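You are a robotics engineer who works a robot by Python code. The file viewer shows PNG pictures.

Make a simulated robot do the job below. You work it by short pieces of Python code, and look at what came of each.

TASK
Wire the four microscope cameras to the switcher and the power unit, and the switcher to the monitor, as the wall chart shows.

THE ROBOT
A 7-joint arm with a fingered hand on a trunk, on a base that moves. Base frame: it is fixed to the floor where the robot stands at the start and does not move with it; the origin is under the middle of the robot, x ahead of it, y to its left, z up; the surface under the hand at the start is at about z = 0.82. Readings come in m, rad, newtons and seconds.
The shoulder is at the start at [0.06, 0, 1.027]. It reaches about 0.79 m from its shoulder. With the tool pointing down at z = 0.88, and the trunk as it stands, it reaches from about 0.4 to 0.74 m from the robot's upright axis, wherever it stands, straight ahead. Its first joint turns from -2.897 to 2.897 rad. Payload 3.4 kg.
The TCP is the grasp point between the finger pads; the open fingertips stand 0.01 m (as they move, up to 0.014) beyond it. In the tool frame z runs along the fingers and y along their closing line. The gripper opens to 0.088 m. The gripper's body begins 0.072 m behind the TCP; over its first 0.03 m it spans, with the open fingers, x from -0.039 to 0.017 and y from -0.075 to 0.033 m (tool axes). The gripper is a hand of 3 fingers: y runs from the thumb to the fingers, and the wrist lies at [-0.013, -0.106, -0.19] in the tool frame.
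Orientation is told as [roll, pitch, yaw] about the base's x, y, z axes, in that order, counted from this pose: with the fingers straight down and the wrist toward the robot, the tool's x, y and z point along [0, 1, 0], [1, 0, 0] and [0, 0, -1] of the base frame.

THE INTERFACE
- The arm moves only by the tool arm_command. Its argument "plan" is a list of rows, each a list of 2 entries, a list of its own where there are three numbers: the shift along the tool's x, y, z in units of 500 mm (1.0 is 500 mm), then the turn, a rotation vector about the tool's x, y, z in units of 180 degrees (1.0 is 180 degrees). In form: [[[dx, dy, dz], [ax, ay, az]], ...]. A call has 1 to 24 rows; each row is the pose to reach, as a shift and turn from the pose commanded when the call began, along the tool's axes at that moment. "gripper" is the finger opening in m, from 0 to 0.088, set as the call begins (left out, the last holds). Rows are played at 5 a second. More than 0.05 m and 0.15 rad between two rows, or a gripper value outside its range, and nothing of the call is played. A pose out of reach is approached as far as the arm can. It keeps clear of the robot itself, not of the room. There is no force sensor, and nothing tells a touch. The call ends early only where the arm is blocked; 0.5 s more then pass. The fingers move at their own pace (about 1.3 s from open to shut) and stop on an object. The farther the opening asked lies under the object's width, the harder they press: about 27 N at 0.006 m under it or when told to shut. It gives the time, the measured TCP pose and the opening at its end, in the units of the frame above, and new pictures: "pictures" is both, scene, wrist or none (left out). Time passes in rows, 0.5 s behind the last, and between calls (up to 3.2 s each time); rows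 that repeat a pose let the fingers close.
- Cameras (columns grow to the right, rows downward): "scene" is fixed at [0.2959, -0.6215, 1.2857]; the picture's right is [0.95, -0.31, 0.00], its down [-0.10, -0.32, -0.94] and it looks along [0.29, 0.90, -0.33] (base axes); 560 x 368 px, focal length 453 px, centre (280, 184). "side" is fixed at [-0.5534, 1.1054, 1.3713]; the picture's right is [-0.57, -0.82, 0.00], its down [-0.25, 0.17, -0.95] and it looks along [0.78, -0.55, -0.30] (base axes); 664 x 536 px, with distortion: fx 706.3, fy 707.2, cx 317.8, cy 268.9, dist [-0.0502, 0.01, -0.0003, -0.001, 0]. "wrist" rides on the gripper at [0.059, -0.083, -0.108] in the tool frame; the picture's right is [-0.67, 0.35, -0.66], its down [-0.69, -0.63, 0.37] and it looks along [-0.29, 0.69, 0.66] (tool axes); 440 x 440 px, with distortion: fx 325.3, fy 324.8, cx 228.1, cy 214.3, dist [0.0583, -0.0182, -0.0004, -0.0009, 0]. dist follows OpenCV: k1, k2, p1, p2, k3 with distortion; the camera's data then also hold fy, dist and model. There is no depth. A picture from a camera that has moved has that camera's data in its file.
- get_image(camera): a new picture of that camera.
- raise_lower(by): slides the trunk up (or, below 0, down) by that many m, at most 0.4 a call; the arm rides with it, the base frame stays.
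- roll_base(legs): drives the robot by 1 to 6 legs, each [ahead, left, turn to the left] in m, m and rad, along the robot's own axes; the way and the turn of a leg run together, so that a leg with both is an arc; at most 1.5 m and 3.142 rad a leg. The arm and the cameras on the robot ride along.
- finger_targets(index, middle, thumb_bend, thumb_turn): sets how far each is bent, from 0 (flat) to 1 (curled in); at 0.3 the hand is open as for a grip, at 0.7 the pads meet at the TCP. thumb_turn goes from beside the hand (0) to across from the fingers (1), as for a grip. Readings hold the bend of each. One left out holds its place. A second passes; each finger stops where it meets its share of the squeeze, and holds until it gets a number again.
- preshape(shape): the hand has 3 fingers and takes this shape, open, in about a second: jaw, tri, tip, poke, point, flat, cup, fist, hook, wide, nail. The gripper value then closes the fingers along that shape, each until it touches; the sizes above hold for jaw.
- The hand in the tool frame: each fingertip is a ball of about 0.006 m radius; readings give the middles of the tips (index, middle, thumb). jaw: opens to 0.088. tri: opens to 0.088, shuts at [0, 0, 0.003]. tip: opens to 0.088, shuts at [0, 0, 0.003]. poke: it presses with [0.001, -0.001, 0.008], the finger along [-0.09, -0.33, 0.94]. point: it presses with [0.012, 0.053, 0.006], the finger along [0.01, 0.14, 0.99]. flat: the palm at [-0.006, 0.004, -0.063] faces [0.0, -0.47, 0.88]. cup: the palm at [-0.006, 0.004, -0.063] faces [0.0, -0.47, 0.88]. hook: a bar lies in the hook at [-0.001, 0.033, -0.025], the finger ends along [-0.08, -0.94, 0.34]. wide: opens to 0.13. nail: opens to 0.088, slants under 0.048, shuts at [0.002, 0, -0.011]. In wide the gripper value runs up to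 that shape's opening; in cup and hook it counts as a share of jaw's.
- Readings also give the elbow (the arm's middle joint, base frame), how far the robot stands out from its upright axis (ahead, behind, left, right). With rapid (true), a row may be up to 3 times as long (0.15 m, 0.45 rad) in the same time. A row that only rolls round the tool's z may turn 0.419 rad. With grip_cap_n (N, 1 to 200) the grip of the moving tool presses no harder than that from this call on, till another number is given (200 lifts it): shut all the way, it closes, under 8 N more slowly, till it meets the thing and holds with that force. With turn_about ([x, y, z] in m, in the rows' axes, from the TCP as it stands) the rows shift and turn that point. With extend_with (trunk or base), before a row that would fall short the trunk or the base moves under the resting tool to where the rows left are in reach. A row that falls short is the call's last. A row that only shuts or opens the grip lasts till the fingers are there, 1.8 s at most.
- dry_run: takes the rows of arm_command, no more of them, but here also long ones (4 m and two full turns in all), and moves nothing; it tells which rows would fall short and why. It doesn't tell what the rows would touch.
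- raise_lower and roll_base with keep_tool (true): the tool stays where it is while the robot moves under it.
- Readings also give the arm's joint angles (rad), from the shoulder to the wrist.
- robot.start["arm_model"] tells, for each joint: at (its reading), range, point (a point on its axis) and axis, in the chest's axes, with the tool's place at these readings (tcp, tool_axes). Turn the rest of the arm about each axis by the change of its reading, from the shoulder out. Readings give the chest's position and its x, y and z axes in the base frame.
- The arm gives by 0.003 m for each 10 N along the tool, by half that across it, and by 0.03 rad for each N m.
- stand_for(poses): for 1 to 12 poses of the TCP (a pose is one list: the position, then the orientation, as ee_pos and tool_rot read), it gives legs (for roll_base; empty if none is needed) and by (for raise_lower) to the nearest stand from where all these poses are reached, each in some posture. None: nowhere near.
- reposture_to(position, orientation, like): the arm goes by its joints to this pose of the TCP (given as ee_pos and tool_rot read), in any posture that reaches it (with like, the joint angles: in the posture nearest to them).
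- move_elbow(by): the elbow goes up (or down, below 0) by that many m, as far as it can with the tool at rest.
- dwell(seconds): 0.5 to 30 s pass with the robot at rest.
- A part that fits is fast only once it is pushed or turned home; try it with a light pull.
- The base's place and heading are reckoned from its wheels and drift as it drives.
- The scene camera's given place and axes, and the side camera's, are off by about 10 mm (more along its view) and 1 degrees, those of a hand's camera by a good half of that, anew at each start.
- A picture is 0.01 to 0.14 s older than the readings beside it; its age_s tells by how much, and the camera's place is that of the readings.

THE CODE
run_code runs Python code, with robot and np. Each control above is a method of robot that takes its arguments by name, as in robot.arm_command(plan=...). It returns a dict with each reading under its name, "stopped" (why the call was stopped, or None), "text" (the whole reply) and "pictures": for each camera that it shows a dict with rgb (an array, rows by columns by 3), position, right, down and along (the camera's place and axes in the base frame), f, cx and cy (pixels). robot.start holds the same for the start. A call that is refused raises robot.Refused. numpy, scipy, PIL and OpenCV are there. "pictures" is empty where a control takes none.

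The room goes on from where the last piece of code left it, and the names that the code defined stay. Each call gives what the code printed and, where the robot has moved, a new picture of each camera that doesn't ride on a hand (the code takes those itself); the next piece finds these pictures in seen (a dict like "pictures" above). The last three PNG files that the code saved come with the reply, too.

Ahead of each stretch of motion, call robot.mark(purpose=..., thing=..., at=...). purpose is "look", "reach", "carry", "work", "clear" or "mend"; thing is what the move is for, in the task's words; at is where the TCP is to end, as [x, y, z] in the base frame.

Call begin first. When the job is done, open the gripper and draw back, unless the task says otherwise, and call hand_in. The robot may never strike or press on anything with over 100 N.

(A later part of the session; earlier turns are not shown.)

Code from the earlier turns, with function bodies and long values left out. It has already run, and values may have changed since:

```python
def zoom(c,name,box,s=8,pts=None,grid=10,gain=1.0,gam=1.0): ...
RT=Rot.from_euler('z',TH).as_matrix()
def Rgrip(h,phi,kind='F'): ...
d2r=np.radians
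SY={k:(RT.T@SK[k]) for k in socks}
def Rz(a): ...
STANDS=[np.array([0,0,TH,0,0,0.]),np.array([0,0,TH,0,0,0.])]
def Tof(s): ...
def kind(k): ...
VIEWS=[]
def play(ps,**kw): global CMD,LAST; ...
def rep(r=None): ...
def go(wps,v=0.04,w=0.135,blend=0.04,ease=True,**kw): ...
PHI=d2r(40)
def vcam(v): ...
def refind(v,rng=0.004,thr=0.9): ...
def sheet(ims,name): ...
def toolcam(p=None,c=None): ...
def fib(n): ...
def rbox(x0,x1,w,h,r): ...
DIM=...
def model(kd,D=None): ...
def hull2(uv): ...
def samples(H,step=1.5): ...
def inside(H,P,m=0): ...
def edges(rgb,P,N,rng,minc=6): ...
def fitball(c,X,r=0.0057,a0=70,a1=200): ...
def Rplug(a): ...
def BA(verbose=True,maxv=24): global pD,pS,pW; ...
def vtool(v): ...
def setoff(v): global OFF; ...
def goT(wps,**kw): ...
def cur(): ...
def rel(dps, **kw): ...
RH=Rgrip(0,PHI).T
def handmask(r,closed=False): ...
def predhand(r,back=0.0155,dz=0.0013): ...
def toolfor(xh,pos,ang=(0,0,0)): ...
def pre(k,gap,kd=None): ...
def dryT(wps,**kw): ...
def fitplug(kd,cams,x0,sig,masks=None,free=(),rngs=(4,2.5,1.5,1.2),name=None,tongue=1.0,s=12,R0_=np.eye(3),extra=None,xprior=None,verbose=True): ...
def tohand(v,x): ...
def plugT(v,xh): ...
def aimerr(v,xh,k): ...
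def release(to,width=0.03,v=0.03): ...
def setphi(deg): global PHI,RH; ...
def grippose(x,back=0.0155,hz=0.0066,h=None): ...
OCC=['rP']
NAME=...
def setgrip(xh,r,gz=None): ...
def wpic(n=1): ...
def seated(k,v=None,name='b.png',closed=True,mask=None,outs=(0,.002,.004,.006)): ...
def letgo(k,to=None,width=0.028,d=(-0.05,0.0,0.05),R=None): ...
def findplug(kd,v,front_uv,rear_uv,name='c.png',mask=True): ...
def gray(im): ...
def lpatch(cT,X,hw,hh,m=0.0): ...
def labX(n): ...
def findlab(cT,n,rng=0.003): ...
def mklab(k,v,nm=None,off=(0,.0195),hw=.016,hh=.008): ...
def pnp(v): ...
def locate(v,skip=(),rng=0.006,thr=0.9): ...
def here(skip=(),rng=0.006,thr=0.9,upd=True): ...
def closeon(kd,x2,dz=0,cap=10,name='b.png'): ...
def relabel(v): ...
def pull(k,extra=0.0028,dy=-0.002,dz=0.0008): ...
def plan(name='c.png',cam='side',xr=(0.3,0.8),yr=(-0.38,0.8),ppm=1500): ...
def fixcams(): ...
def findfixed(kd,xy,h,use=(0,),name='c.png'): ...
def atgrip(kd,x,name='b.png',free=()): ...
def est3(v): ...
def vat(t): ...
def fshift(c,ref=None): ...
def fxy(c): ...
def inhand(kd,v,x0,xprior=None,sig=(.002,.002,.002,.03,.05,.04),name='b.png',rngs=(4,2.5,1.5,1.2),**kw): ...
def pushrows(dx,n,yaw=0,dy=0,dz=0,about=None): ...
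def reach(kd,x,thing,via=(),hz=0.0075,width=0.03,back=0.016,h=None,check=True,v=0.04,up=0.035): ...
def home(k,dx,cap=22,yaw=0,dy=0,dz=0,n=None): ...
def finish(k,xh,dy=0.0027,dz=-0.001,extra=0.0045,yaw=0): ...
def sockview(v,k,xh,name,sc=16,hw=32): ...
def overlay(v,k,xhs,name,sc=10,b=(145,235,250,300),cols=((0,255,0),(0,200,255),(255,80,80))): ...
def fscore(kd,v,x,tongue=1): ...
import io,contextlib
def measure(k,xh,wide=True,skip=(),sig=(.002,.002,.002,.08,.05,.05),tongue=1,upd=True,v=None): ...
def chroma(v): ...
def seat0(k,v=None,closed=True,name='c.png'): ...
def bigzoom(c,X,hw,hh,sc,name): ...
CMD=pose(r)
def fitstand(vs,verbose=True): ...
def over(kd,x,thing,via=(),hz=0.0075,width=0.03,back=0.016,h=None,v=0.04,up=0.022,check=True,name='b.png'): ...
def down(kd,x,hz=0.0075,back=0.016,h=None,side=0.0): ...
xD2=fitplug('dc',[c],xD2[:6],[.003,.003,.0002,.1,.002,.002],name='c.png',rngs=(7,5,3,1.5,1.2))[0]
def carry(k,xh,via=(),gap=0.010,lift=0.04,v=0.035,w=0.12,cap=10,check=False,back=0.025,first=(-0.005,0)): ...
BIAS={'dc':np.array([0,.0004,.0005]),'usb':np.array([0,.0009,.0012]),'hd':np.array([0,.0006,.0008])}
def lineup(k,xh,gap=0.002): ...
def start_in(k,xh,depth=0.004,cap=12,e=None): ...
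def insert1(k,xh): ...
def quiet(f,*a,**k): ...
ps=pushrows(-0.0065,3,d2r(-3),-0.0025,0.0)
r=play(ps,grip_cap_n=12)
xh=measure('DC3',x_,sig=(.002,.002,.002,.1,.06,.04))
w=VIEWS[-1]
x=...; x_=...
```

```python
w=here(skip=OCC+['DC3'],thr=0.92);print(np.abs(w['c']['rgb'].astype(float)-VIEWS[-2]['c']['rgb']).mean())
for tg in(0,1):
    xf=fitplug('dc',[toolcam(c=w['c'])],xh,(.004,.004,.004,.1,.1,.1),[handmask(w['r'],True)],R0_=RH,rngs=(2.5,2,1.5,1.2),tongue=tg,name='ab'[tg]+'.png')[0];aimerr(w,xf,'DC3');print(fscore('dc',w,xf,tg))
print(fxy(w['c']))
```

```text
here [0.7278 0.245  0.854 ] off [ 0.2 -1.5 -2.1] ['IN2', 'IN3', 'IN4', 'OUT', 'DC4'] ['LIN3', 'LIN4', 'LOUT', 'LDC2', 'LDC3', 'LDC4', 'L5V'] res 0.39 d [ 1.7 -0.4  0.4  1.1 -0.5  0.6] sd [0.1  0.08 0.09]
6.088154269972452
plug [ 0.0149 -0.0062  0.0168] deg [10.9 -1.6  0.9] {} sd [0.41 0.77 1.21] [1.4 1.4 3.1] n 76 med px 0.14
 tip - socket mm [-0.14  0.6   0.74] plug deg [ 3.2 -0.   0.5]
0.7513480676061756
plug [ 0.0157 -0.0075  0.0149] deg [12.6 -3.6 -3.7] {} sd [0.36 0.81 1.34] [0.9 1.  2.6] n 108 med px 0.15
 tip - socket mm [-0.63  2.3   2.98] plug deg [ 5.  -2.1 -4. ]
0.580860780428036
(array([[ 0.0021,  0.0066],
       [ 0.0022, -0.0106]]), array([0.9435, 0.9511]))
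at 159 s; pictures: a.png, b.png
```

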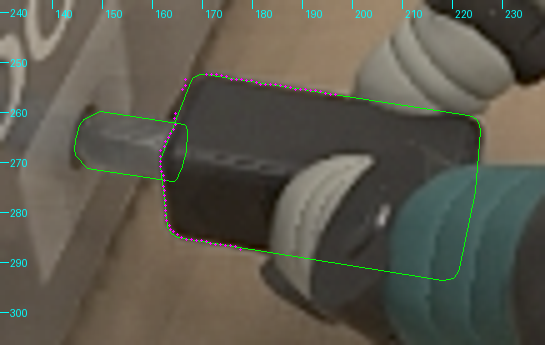

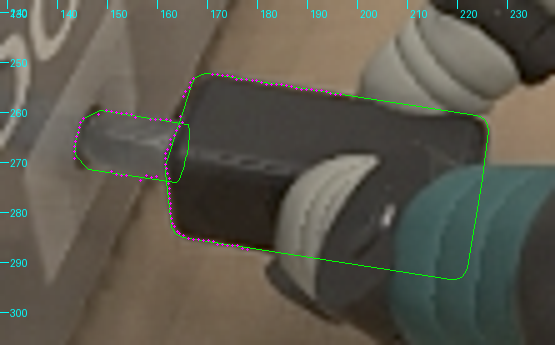

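```python
xh=quiet(inhand,'dc',w,xh,sig=(.002,.002,.002,.1,.06,.04),rngs=(2.5,2,1.5,1.2),tongue=0,name=None);e=aimerr(w,xh,'DC3')
def feed(k,xh,dy,dz,dx,yaw=0,cap=12,lead=0.0004,b0=0.0):
    Rr=Tof(STANDS[-1])[0];pv=CMD[0]+CMD[1]@(xh[:3]+RH@Rplug(xh[3:6])@[DIM[kind(k)]['tl'],0,0]);Q=Rz(d2r(yaw))
    ps=[(pv+Q@(CMD[0]-pv)+Rr@np.array(d),Q@CMD[1]) for d in[(b0,dy,dz),(0.3*dx,dy,dz),(0.65*dx,dy,dz),(dx,dy+lead,dz-lead/2)]]
    r=play(ps,grip_cap_n=cap);rep();print(r['fingertips'])
    x=measure(k,xh,skip=(k,),tongue=0,upd=False,sig=(.002,.002,.002,.06,.04,.04));print(' give',((vtool(VIEWS[-1])[0]-cur()[0])*1e3).round(1));return x
robot.mark(purpose='work',thing='plug in: '+NAME['DC3'],at=(CMD[0]+RT@np.array([0.012,0.002,0])).tolist())
xh=feed('DC3',xh,-0.0008,-0.0008,0.004,yaw=-1.5,b0=-0.0005)
```

```text
tip - socket mm [0.02 0.59 0.53] plug deg [ 4.2 -0.6  0.2]
t 160.4 T [0.7303 0.2465 0.8547] err mm [-1.3 -0.5 -0.4] mrad [-5.1  4.1  4.9] w 0.0067 q [-1.031, 1.405, -1.178, 1.063, 0.258, 1.025, 2.431] chest z 1.0254
[[0.0018, 0.007, 0.0039], [-0.0066, -0.0022, -0.0491], [0.0015, -0.0094, 0.0014]]
here [0.7304 0.2451 0.8541] off [ 0.2 -1.5 -2.1] ['IN2', 'IN3', 'IN4', 'OUT', 'DC4'] ['LIN3', 'LIN4', 'LOUT', 'LDC2', 'LDC3', 'LDC4', 'L5V'] res 0.21 d [ 1.6  0.2 -1.2  0.9 -1.7  1.3] sd [0.09 0.08 0.08]
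 scores [0.84 0.84 0.84]
plug [ 0.0135 -0.0056  0.0176] deg [11.4 -0.2  3. ] {} sd [0.16 0.26 0.33] [0.8 1.  1.5] n 83 med px 0.14
 balls in plug [[-20.0, -8.7, 2.9], [-18.6, 7.8, 3.7]] y img -2.05 read -1.20 [0.95 0.97] prior res [-0.06]
 tip - socket mm [ 1.92 -0.47 -0.85] plug deg [2.2 1.3 2.6]
 give [-1.3 -0.3  1.1]
at 160 s; pictures: scene, side, b.png, a.png
```

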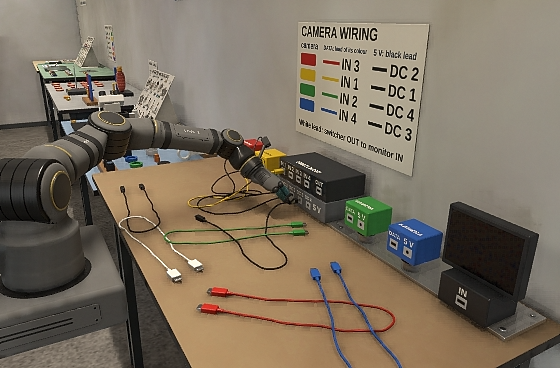

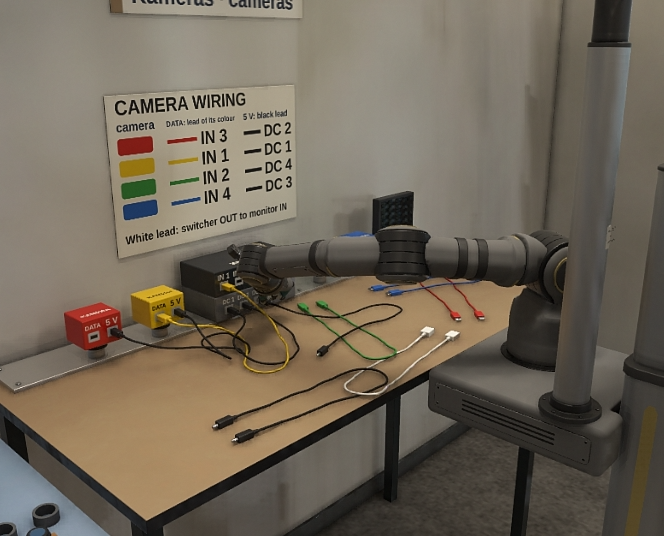

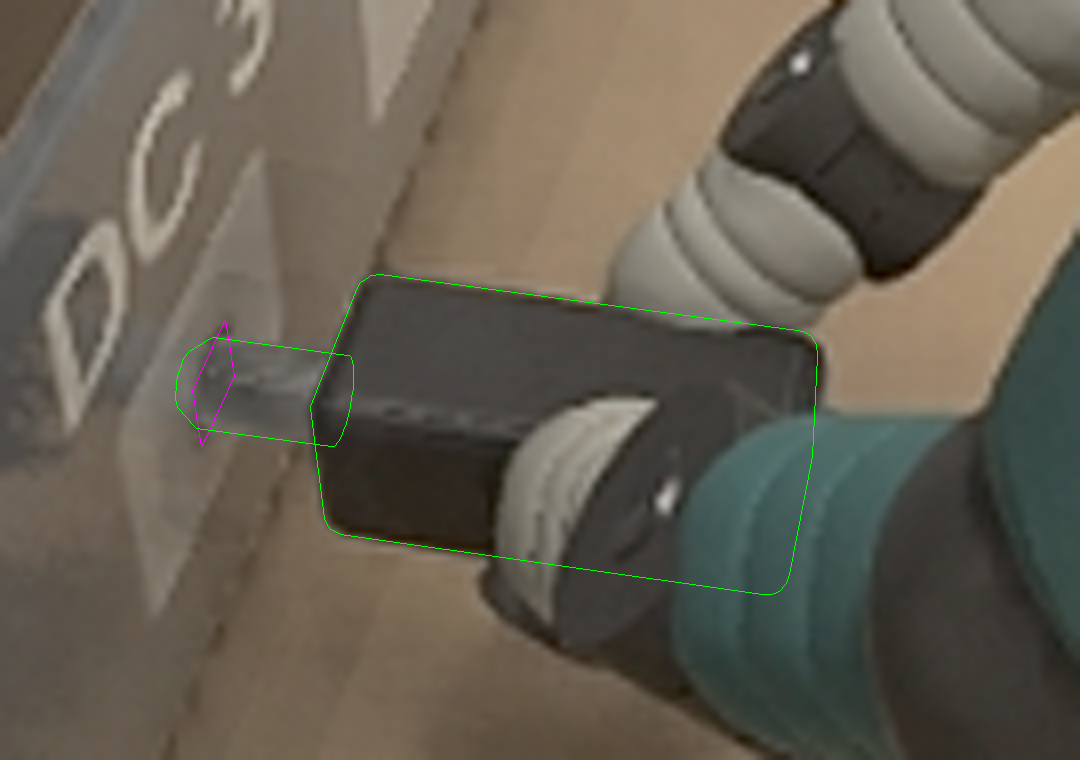

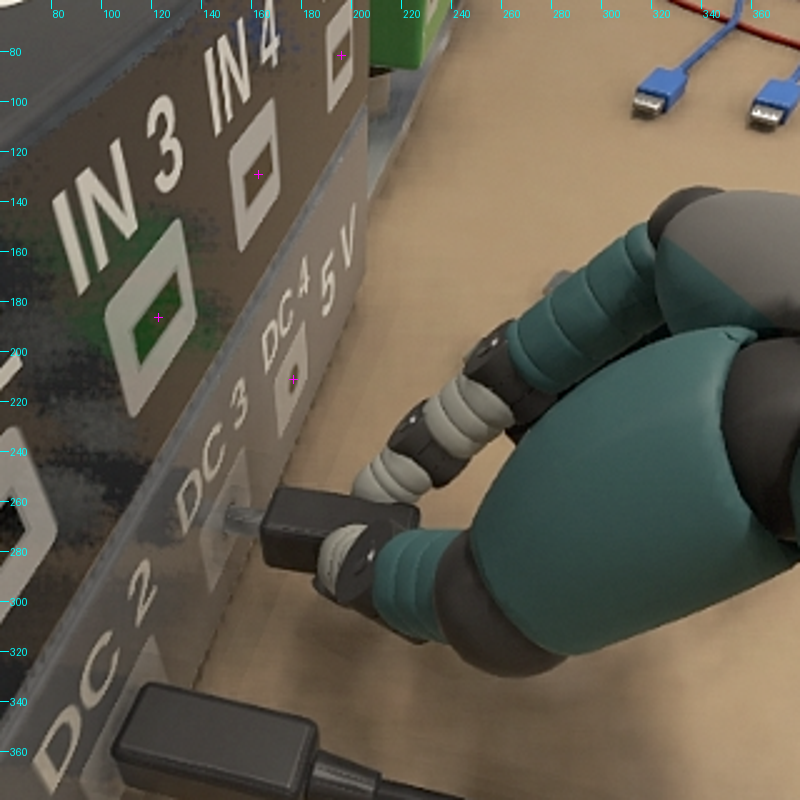

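```python
def press(k,dx,dy,dz,cap=25,yaw=0,n=11):
    Rr=Tof(STANDS[-1])[0];pv=CMD[0]+CMD[1]@xh[:3];ps=[]
    for t in np.linspace(0,1,n+1)[1:]:
        s=1-(1-t)**1.5;u=min(1,s*1.35);Q=Rz(d2r(yaw)*s);ps.append((pv+Q@(CMD[0]-pv)+Rr@np.array([dx*s,dy*u,dz*u]),Q@CMD[1]))
    r=play(ps,grip_cap_n=cap);rep();print(r['fingertips'])
    v=here(thr=0.9,skip=OCC+[k],upd=False);zoom(v['c'],'a.png',(120,190,280,330),6,pts=list(v['o'].values()),grid=20,gam=0.8)
    p,R=vtool(v);print(' tips - socket',((p+np.array(r['fingertips'])[[0,2]]@R.T-SY[k])*1e3).round(1).tolist(),'give',((p-cur()[0])*1e3).round(1));return seated(k)
def autopull(k,xs,thr=-0.0004,extra=0.0034):
    if xs[0]-0.76>thr:
        g=vtool(VIEWS[-1])[0]-cur()[0];xs=pull(k,extra=extra,dy=g[1]*1.05,dz=g[2]*0.8);print('PULLED give',((vtool(VIEWS[-1])[0]-cur()[0])*1e3).round(1))
    else: print('NOT HOME')
    return xs
xs=press('DC3',0.0073+0.0042,0.0038,-0.002);xs=autopull('DC3',xs)
```

```text
t 163.0 T [0.7385 0.2491 0.8539] err mm [-4.6 -1.6  0.8] mrad [ 0.5  1.2 -2.1] w 0.0046 q [-0.981, 1.428, -1.173, 0.969, 0.26, 1.065, 2.443] chest z 1.0254
[[0.0011, 0.0066, 0.0032], [-0.0066, -0.0022, -0.0491], [-0.0002, -0.0088, 0.0012]]
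here [0.7388 0.248  0.8531] off [ 0.2 -1.5 -2.1] ['IN2', 'IN3', 'IN4', 'OUT', 'DC4'] ['LIN3', 'LIN4', 'LOUT', 'LDC2', 'LDC3', 'LDC4', 'L5V'] res 0.2 d [ 1.3  0.7 -0.   0.6 -0.4  0.4] sd [0.08 0.07 0.08]
 tips - socket [[-19.4, -7.1, 1.3], [-19.1, 8.5, 1.9]] give [-4.4 -1.3  2.1]
 seat DC3 face - panel mm [-1.73  0.36 -0.12] deg [-3.3 -1.9  2.9] score 1.0
NOT HOME
at 163 s; pictures: scene, side, a.png, b.png
```

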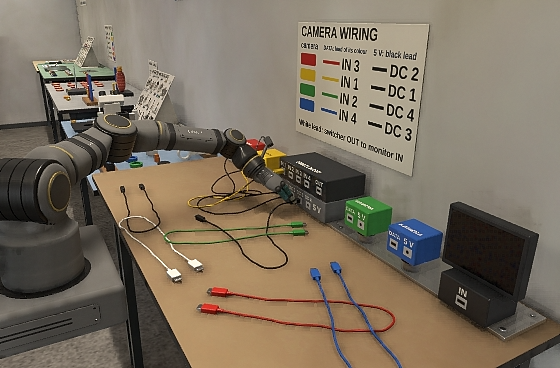

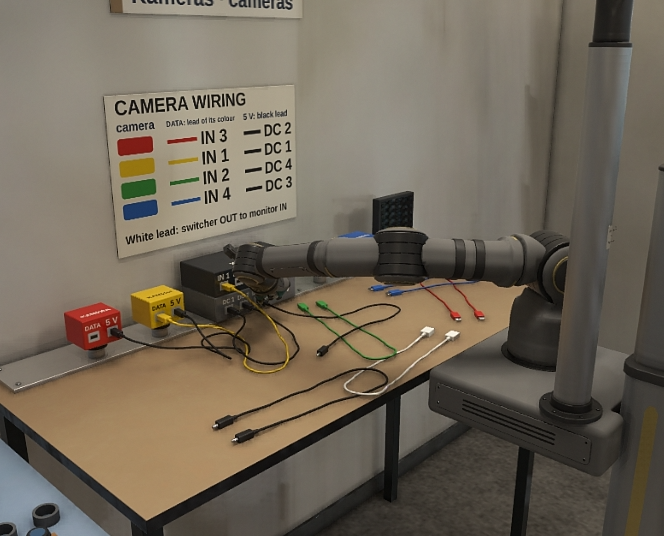

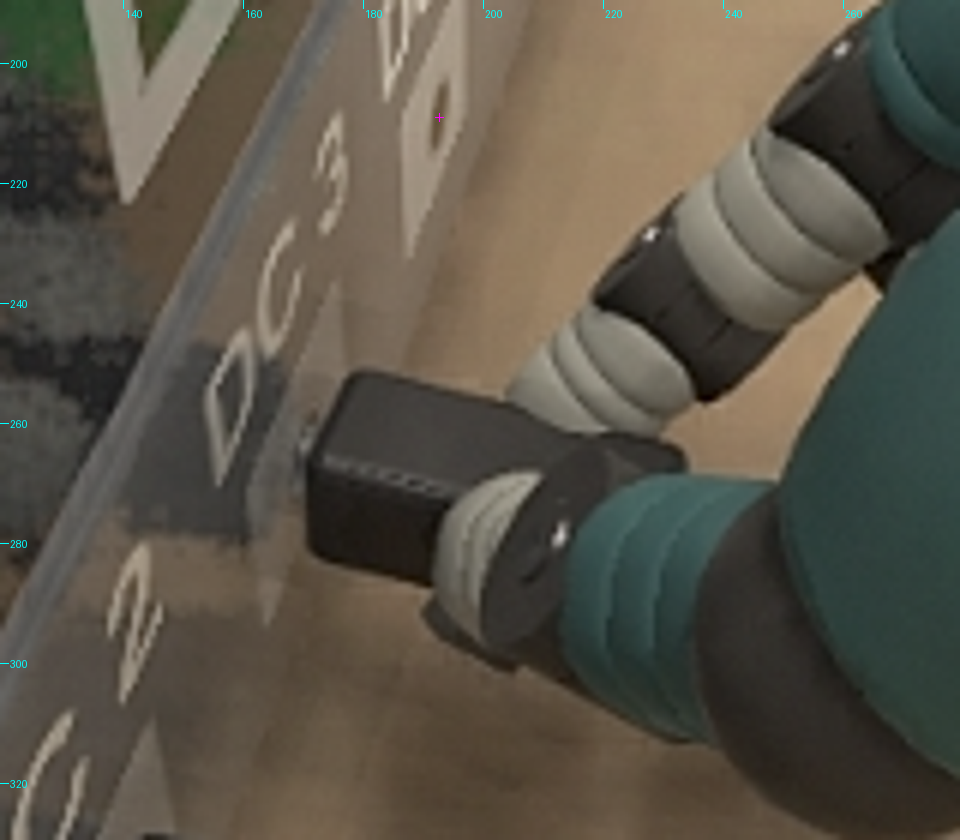

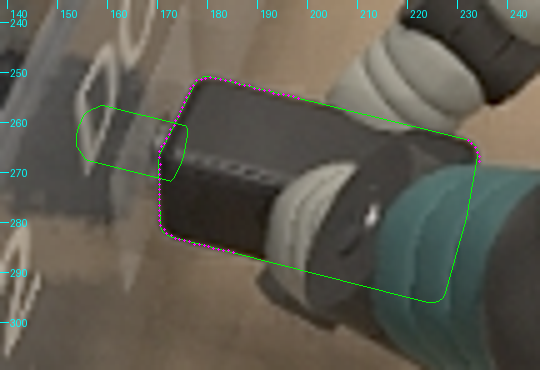

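```python
xs=home('DC3',0.0022,dy=-0.0007,dz=0.0002,cap=25);print(((vtool(VIEWS[-1])[0]-cur()[0])*1e3).round(1));xs=autopull('DC3',xs)
```

```text
t 163.8 T [0.741  0.2487 0.8535] err mm [-4.2 -1.3  0.2] mrad [ 0.6  2.2 -2.1] w 0.0045 q [-0.972, 1.429, -1.173, 0.96, 0.26, 1.065, 2.442] chest z 1.0254
[[0.0011, 0.0066, 0.0032], [-0.0066, -0.0022, -0.0491], [-0.0002, -0.0088, 0.0012]]
here [0.7408 0.247  0.8537] off [ 0.2 -1.5 -2.1] ['IN2', 'IN3', 'IN4', 'OUT', 'DC4'] ['LIN3', 'LIN4', 'LOUT', 'LDC2', 'LDC3', 'LDC4', 'L5V'] res 0.29 d [-0.1 -0.9 -0.2  0.4 -0.2 -0.2] sd [0.08 0.07 0.08]
 tips - socket [[-17.4, -8.0, 1.9], [-17.2, 7.6, 2.5]]
 seat DC3 face - panel mm [-0.19  0.07  0.07] deg [-2.4  0.1  1.6] score 1.0
[-4.7 -1.5  2.5]
t 164.8 T [0.7382 0.2483 0.8542] err mm [ 1.  -0.2 -1.1] mrad [ 0.1 -0.8  2.9] w 0.0049 q [-0.998, 1.417, -1.173, 1.009, 0.258, 1.038, 2.438] chest z 1.0265
[[0.0012, 0.0055, 0.0032], [-0.0066, -0.0022, -0.0491], [0.0017, -0.011, 0.0021]]
here [0.7383 0.2462 0.8533] off [ 0.2 -1.5 -2.1] ['IN2', 'IN3', 'IN4', 'OUT', 'DC4'] ['LIN3', 'LIN4', 'LOUT', 'LDC2', 'LDC3', 'LDC4', 'L5V'] res 0.26 d [ 1.1 -1.1 -0.9  0.1  0.3 -0.7] sd [0.08 0.07 0.08]
 seat DC3 face - panel mm [-0.23  0.13  0.06] deg [-2.7  0.3  1.9] score 1.0
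PULLED give [ 0.9 -0.8  0.1]
at 165 s; pictures: scene, side, a.png, b.png
```

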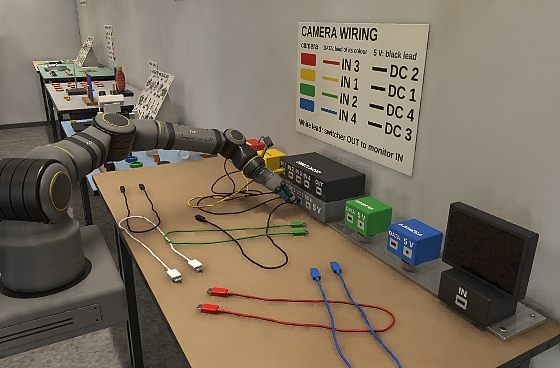

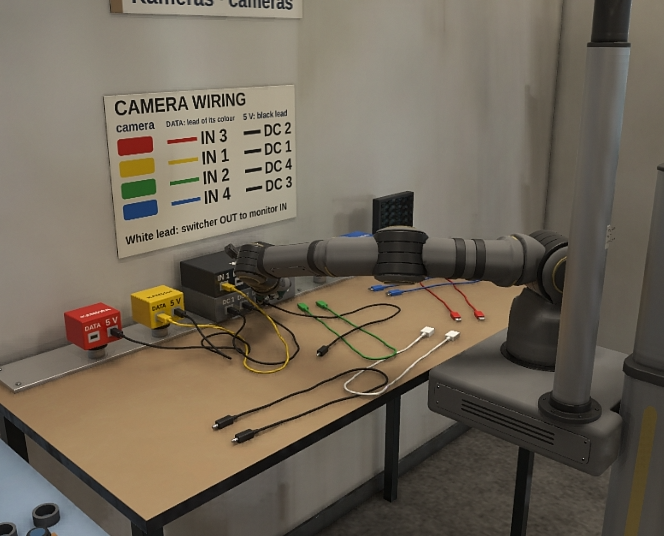

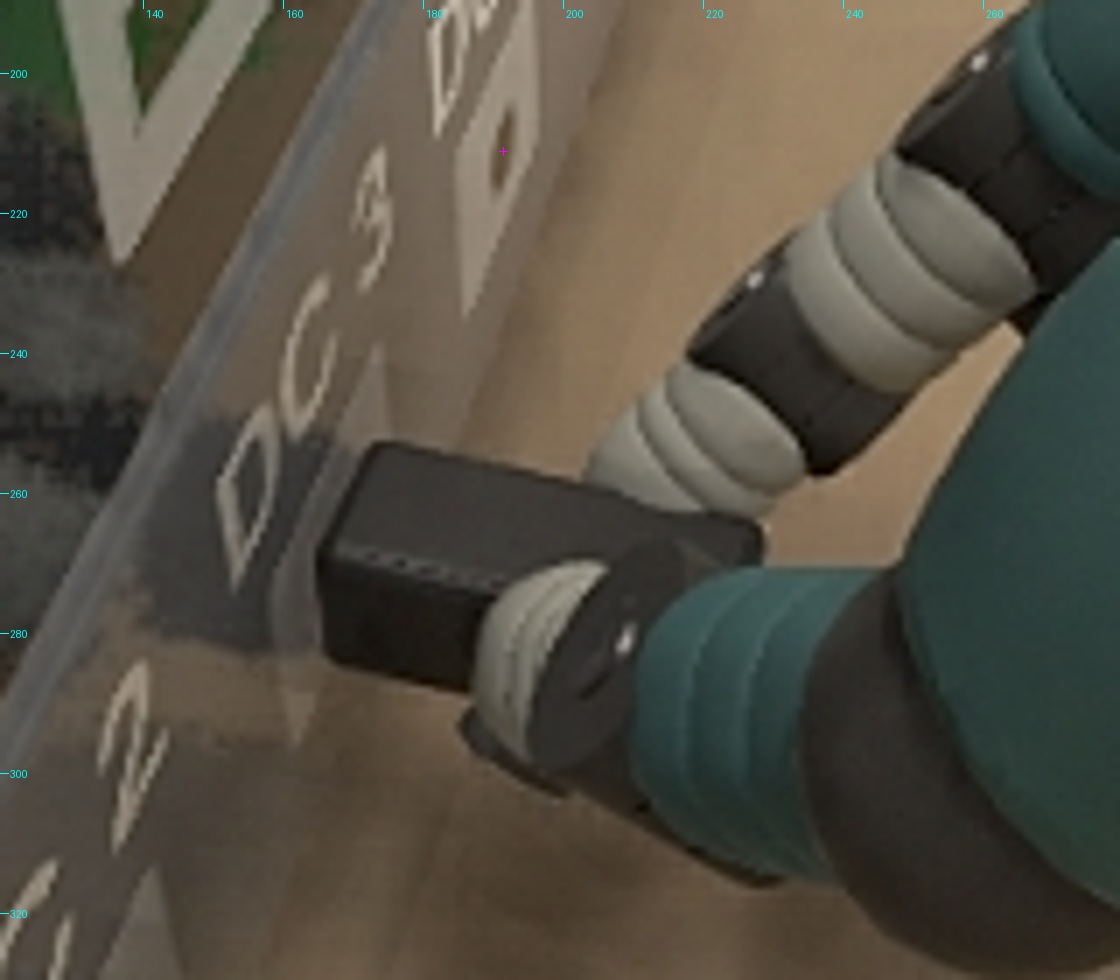

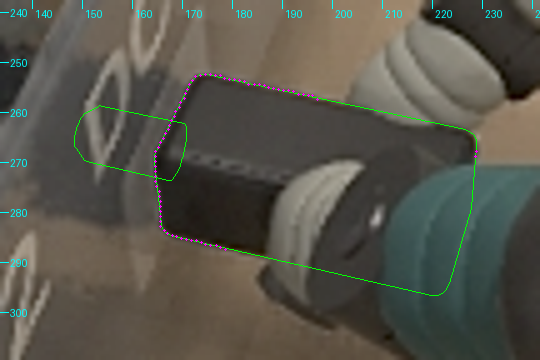

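```python
x=findfixed('dc',xD2[:2],107,use=(0,1),name='c.png')
v=letgo('DC3',d=(-0.06,0.0,0.05),width=0.024,R=Rgrip(d2r(12),PHI))
```

```text
plug [0.5019 0.3225 0.8263] deg [107.6  -0.    0. ] {} sd [0.52 0.63 0.18] [1.8 0.1 0.1] n 54 med px 0.12
t 167.5 T [0.677  0.2486 0.9041] err mm [-0.2  0.2 -1.2] mrad [0.3 2.4 1.7] w 0.027 q [-1.393, 1.065, -1.222, 1.759, 0.183, 0.464, 2.133] chest z 1.0265
here [0.6765 0.2473 0.9031] off [-0.7 -1.2 -2.2] ['IN3', 'IN4', 'OUT', 'DC4', 'gD', 'gP', 'bD', 'bP'] ['LIN3', 'LIN4', 'LOUT', 'LDC2', 'LDC3', 'LDC4', 'LgD', 'LgP', 'LbD', 'LMON', 'L5V'] res 0.43 d [-1.  -0.8 -0.6  0.1 -0.5 -0.2] sd [0.17 0.16 0.14]
 seat DC3 face - panel mm [-0.44  0.22  0.22] deg [-1.5 -1.3  4.4] score 0.82
at 167 s; pictures: scene, side, c.png, a.png, b.png
```

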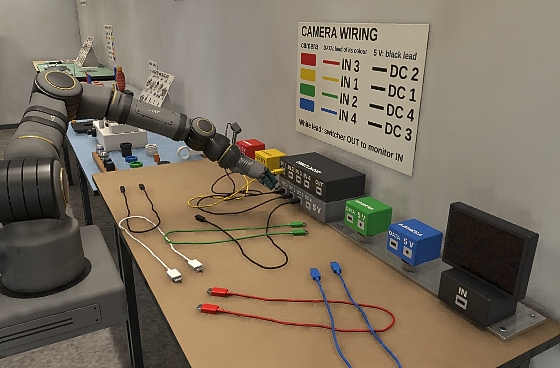

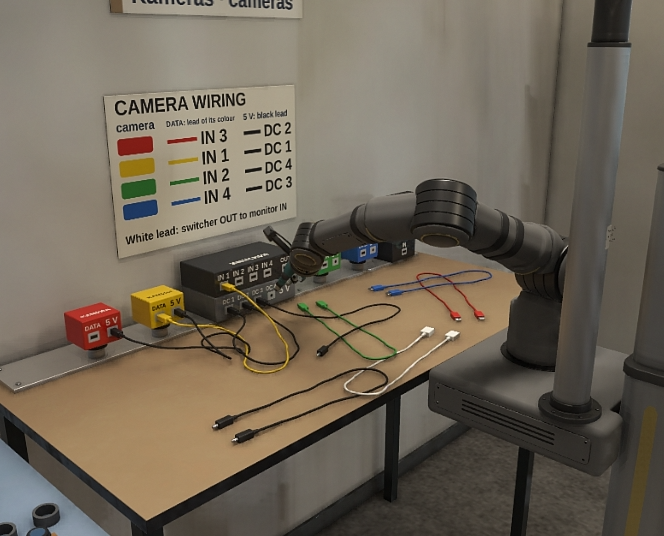

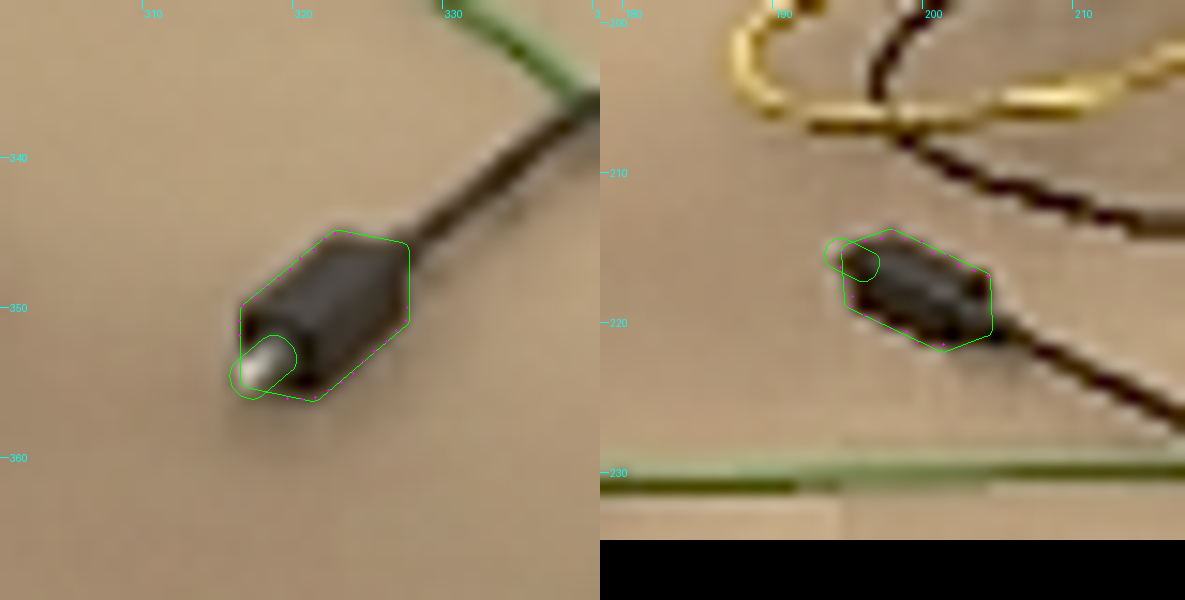

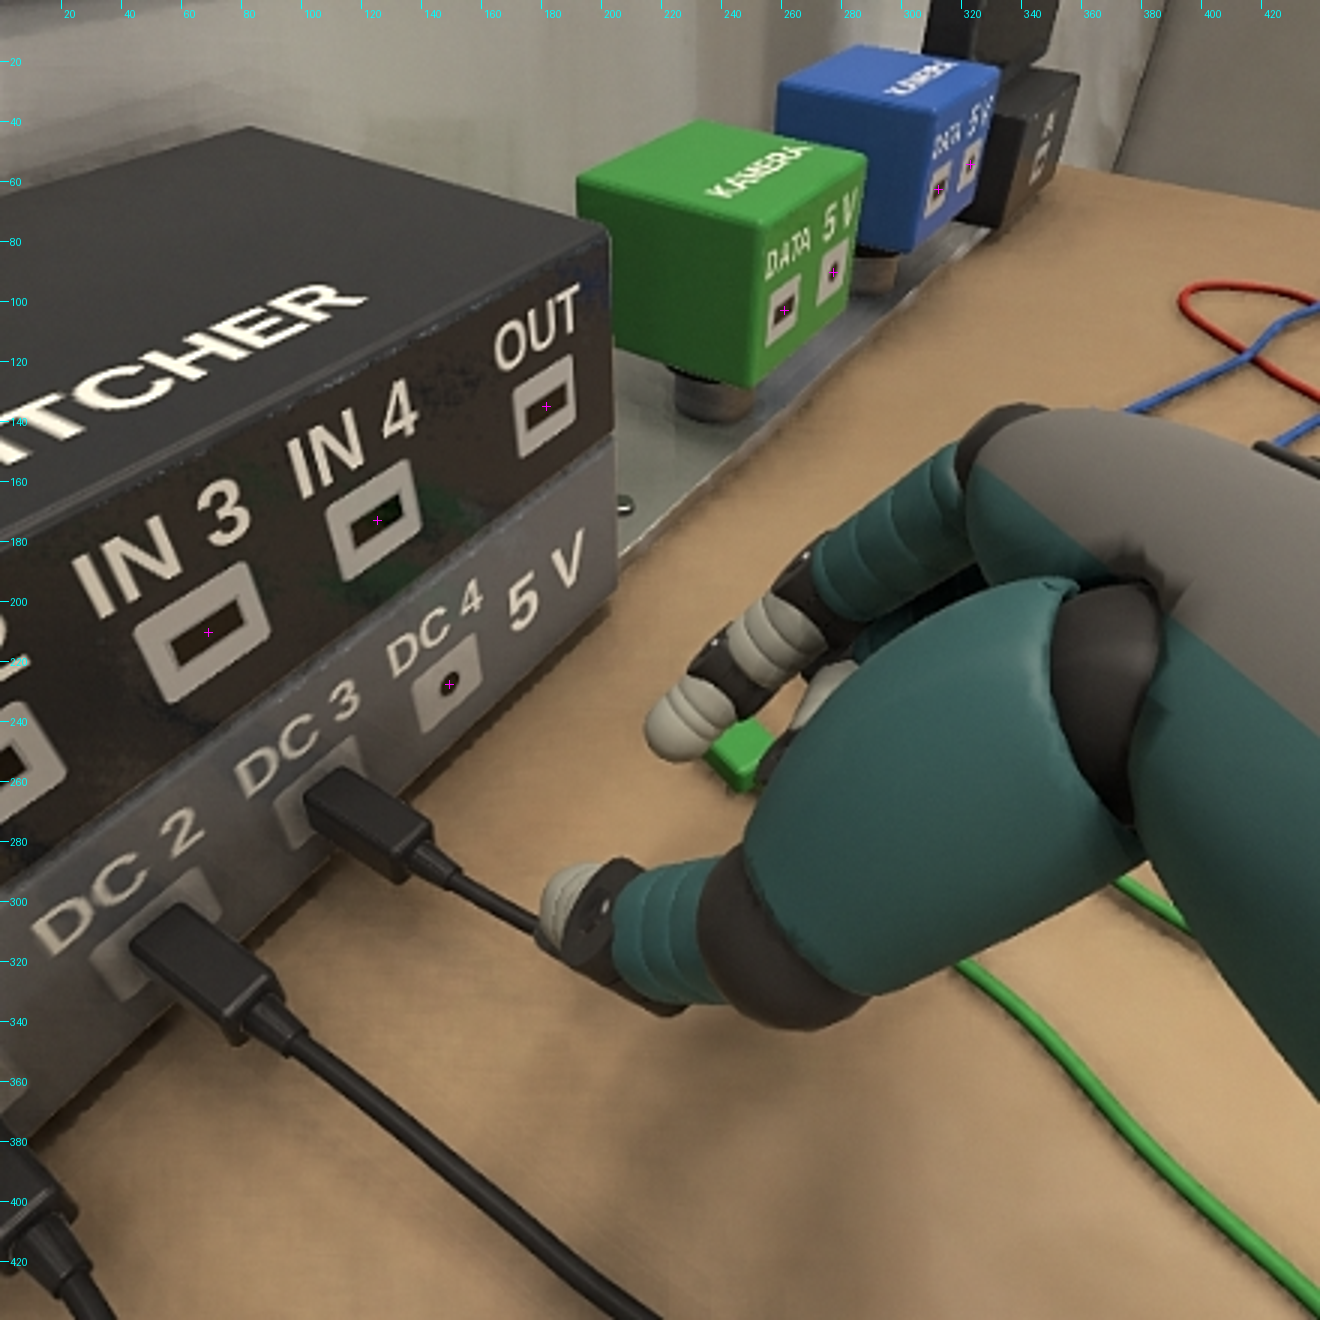

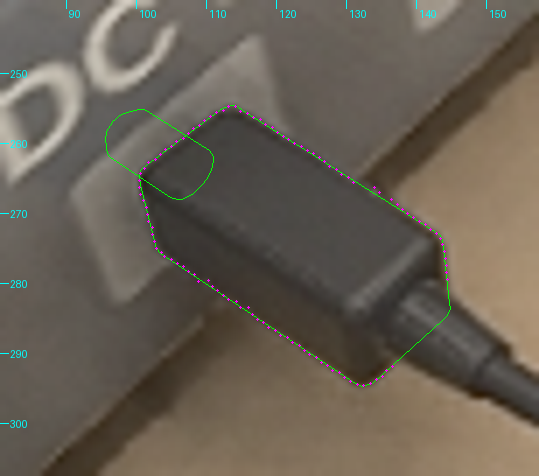

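```python
plan('c.png','side',(0.42,0.78),(-0.1,0.5),2000);plan('b.png','scene',(0.42,0.78),(-0.1,0.5),2000)
```

```text
at 167 s; pictures: c.png, b.png
```

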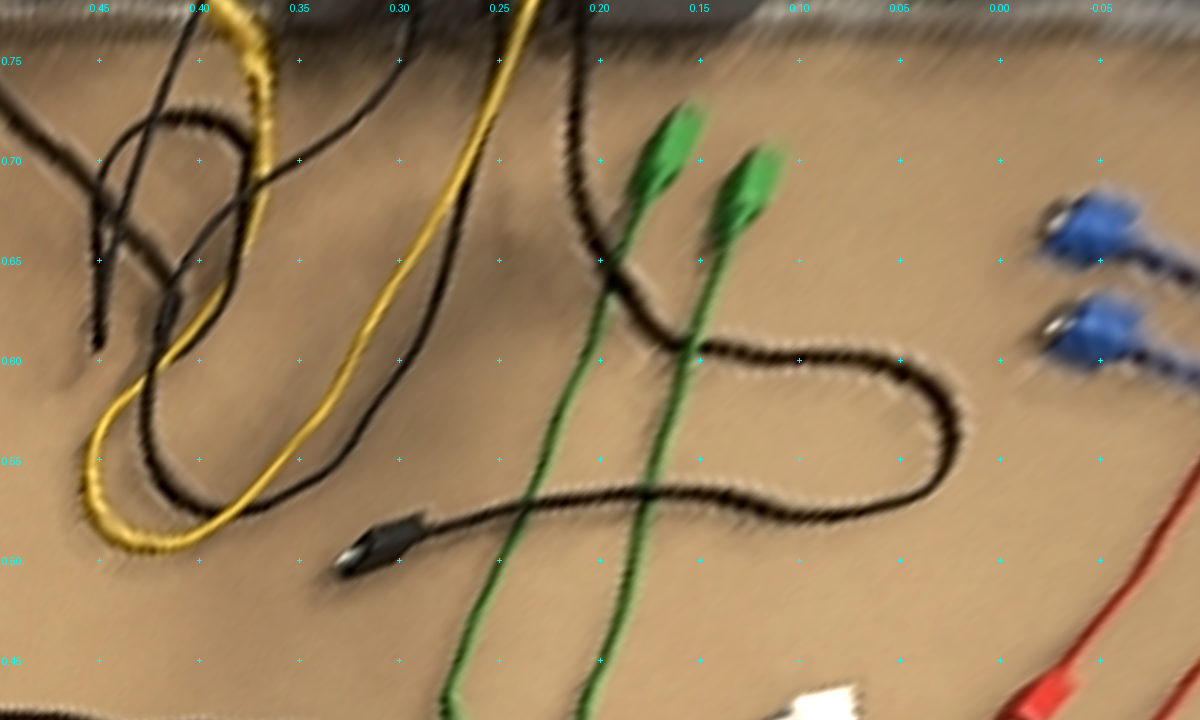

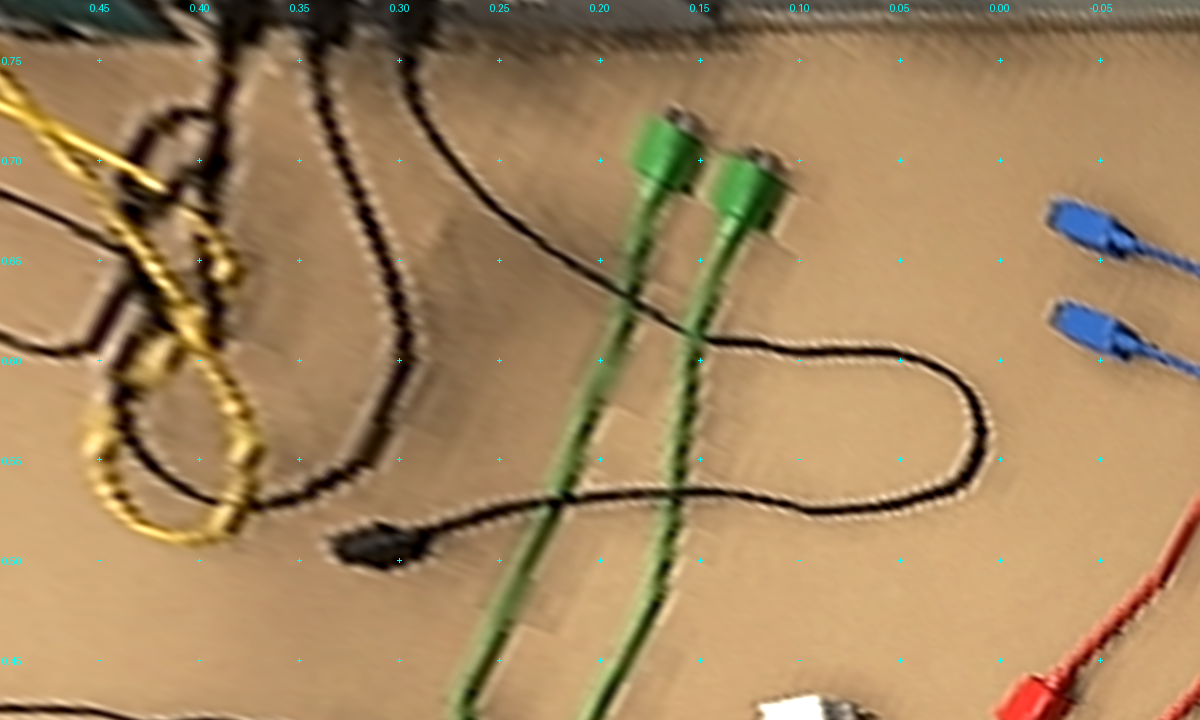

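```python
xB1=findfixed('usb',(0.671,-0.032),73,use=(0,1),name='a.png');xB2=findfixed('usb',(0.62,-0.034),73,use=(0,1),name='b.png')
w=vat(145.8);xB1w=fitplug('usb',[vcam(w)],xB1,[.003,.003,.0002,.1,.002,.002],[handmask(w['r'])],name='c.png',rngs=(5,3,1.5,1.2))[0]
```

```text
plug [ 0.6709 -0.0313  0.8253] deg [70. -0.  0.] {} sd [0.74 0.72 0.18] [2.2 0.1 0.1] n 69 med px 0.14
plug [ 0.6198 -0.0333  0.8252] deg [70.9 -0.  -0. ] {} sd [0.6  0.88 0.18] [1.7 0.1 0.1] n 71 med px 0.16
plug [ 0.6709 -0.0313  0.8253] deg [70. -0.  0.] {} sd [3.  3.  0.2] [5.7 0.1 0.1] n 6 med px 0.0
at 167 s; pictures: a.png, b.png, c.png
```

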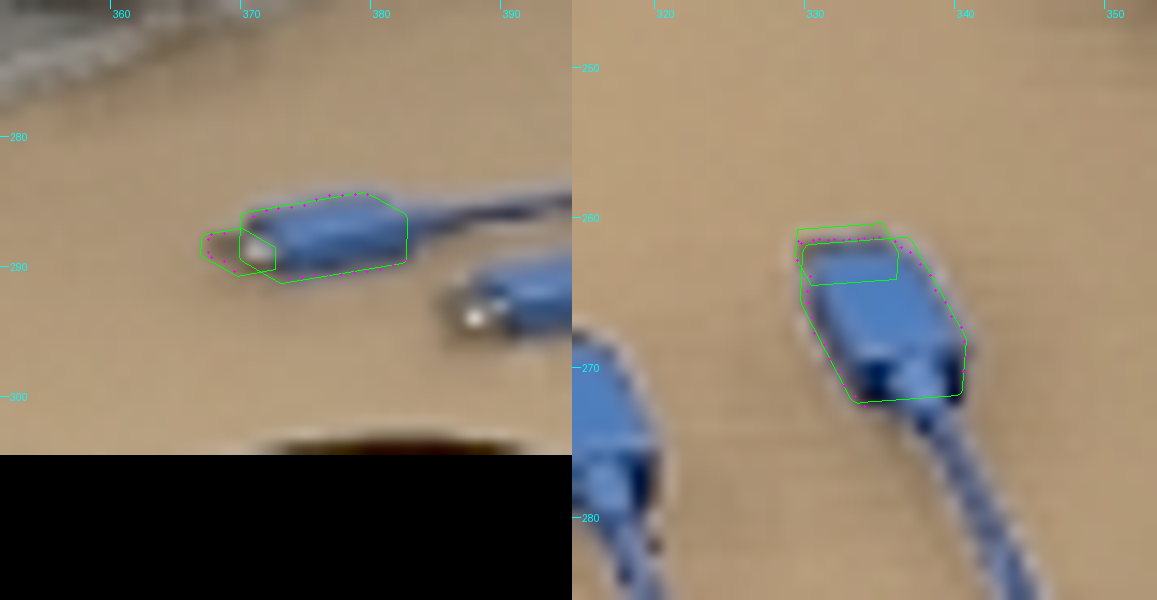

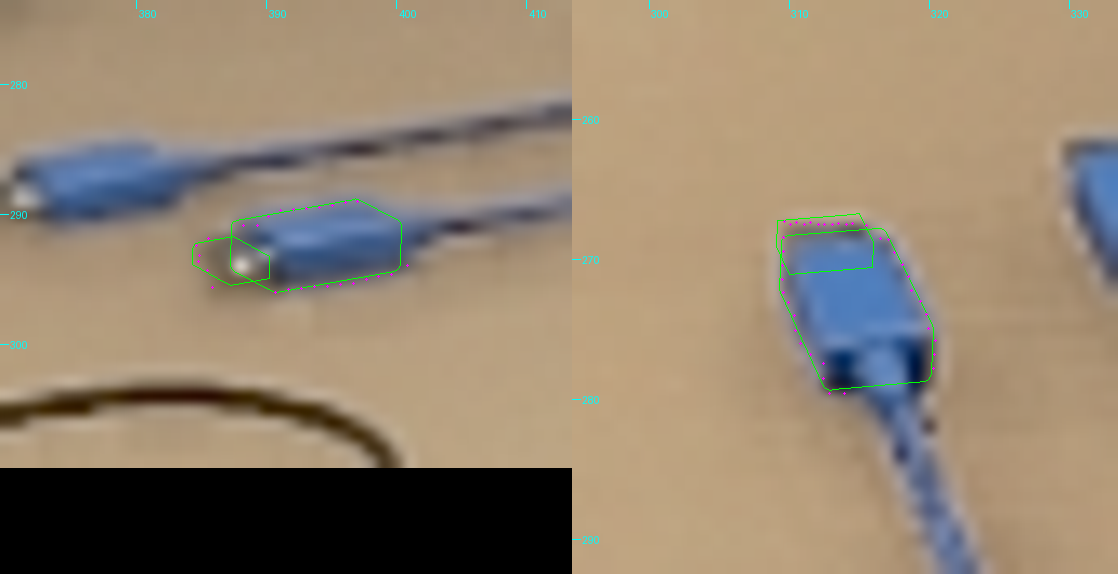

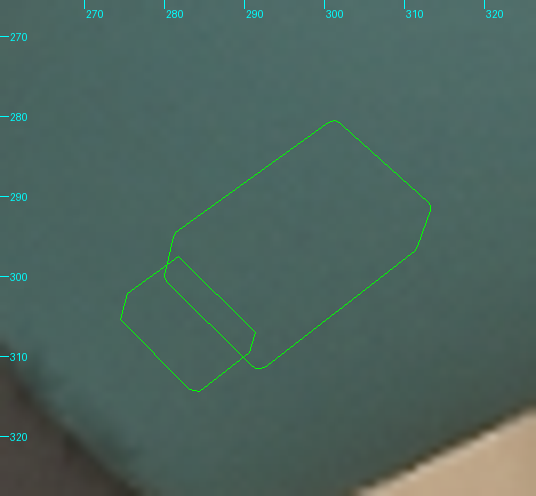

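```python
OFF=(np.array([-.0005,-.0012,-.0015]),np.eye(3))
x2=reach('usb',xB1,'blue lead, first plug',via=[(np.array([0.66,0.03,0.90]),Rgrip(d2r(55),PHI))],width=0.032,hz=0.0075,back=0.0165)
zoom(VIEWS[-1]['c'],'a.png',(0,0,440,440),2.5,grid=20)
```

```text
10 every row is in reach
fingertips at the last pose, as now bent (base frame): [[0.68, 0.071, 0.828], [0.653, 0.042, 0.855], [0.643, 0.078, 0.83]]
t 170.6 T [ 0.664  -0.0472  0.8298] err mm [-1.1  0.2 -2. ] mrad [-0.3  2.3  0.9] w 0.0333 q [0.223, 0.925, -0.525, 1.585, -1.358, -1.014, 1.953] chest z 1.0272
here [ 0.6646 -0.0485  0.8298] off [-0.6 -1.1 -2. ] ['gD', 'gP', 'bD', 'bP'] ['LgD', 'LgP', 'LbD'] res 0.52 d [ 0.2 -0.1 -2.4 -0.8 -0.2 -0.1] sd [0.27 0.24 0.13]
plug [ 0.6706 -0.0332  0.825 ] deg [69.2 -0.   0. ] {} sd [0.14 0.04 0.17] [0.2 0.1 0.1] n 192 med px 0.16
balls in plug frame [[-14.3, -22.2, 2.5], [-15.4, 23.7, 3.2]] height [6.7 7.5]
 z by size - rest z, mm -1.05
at 171 s; pictures: scene, side, b.png, a.png
```

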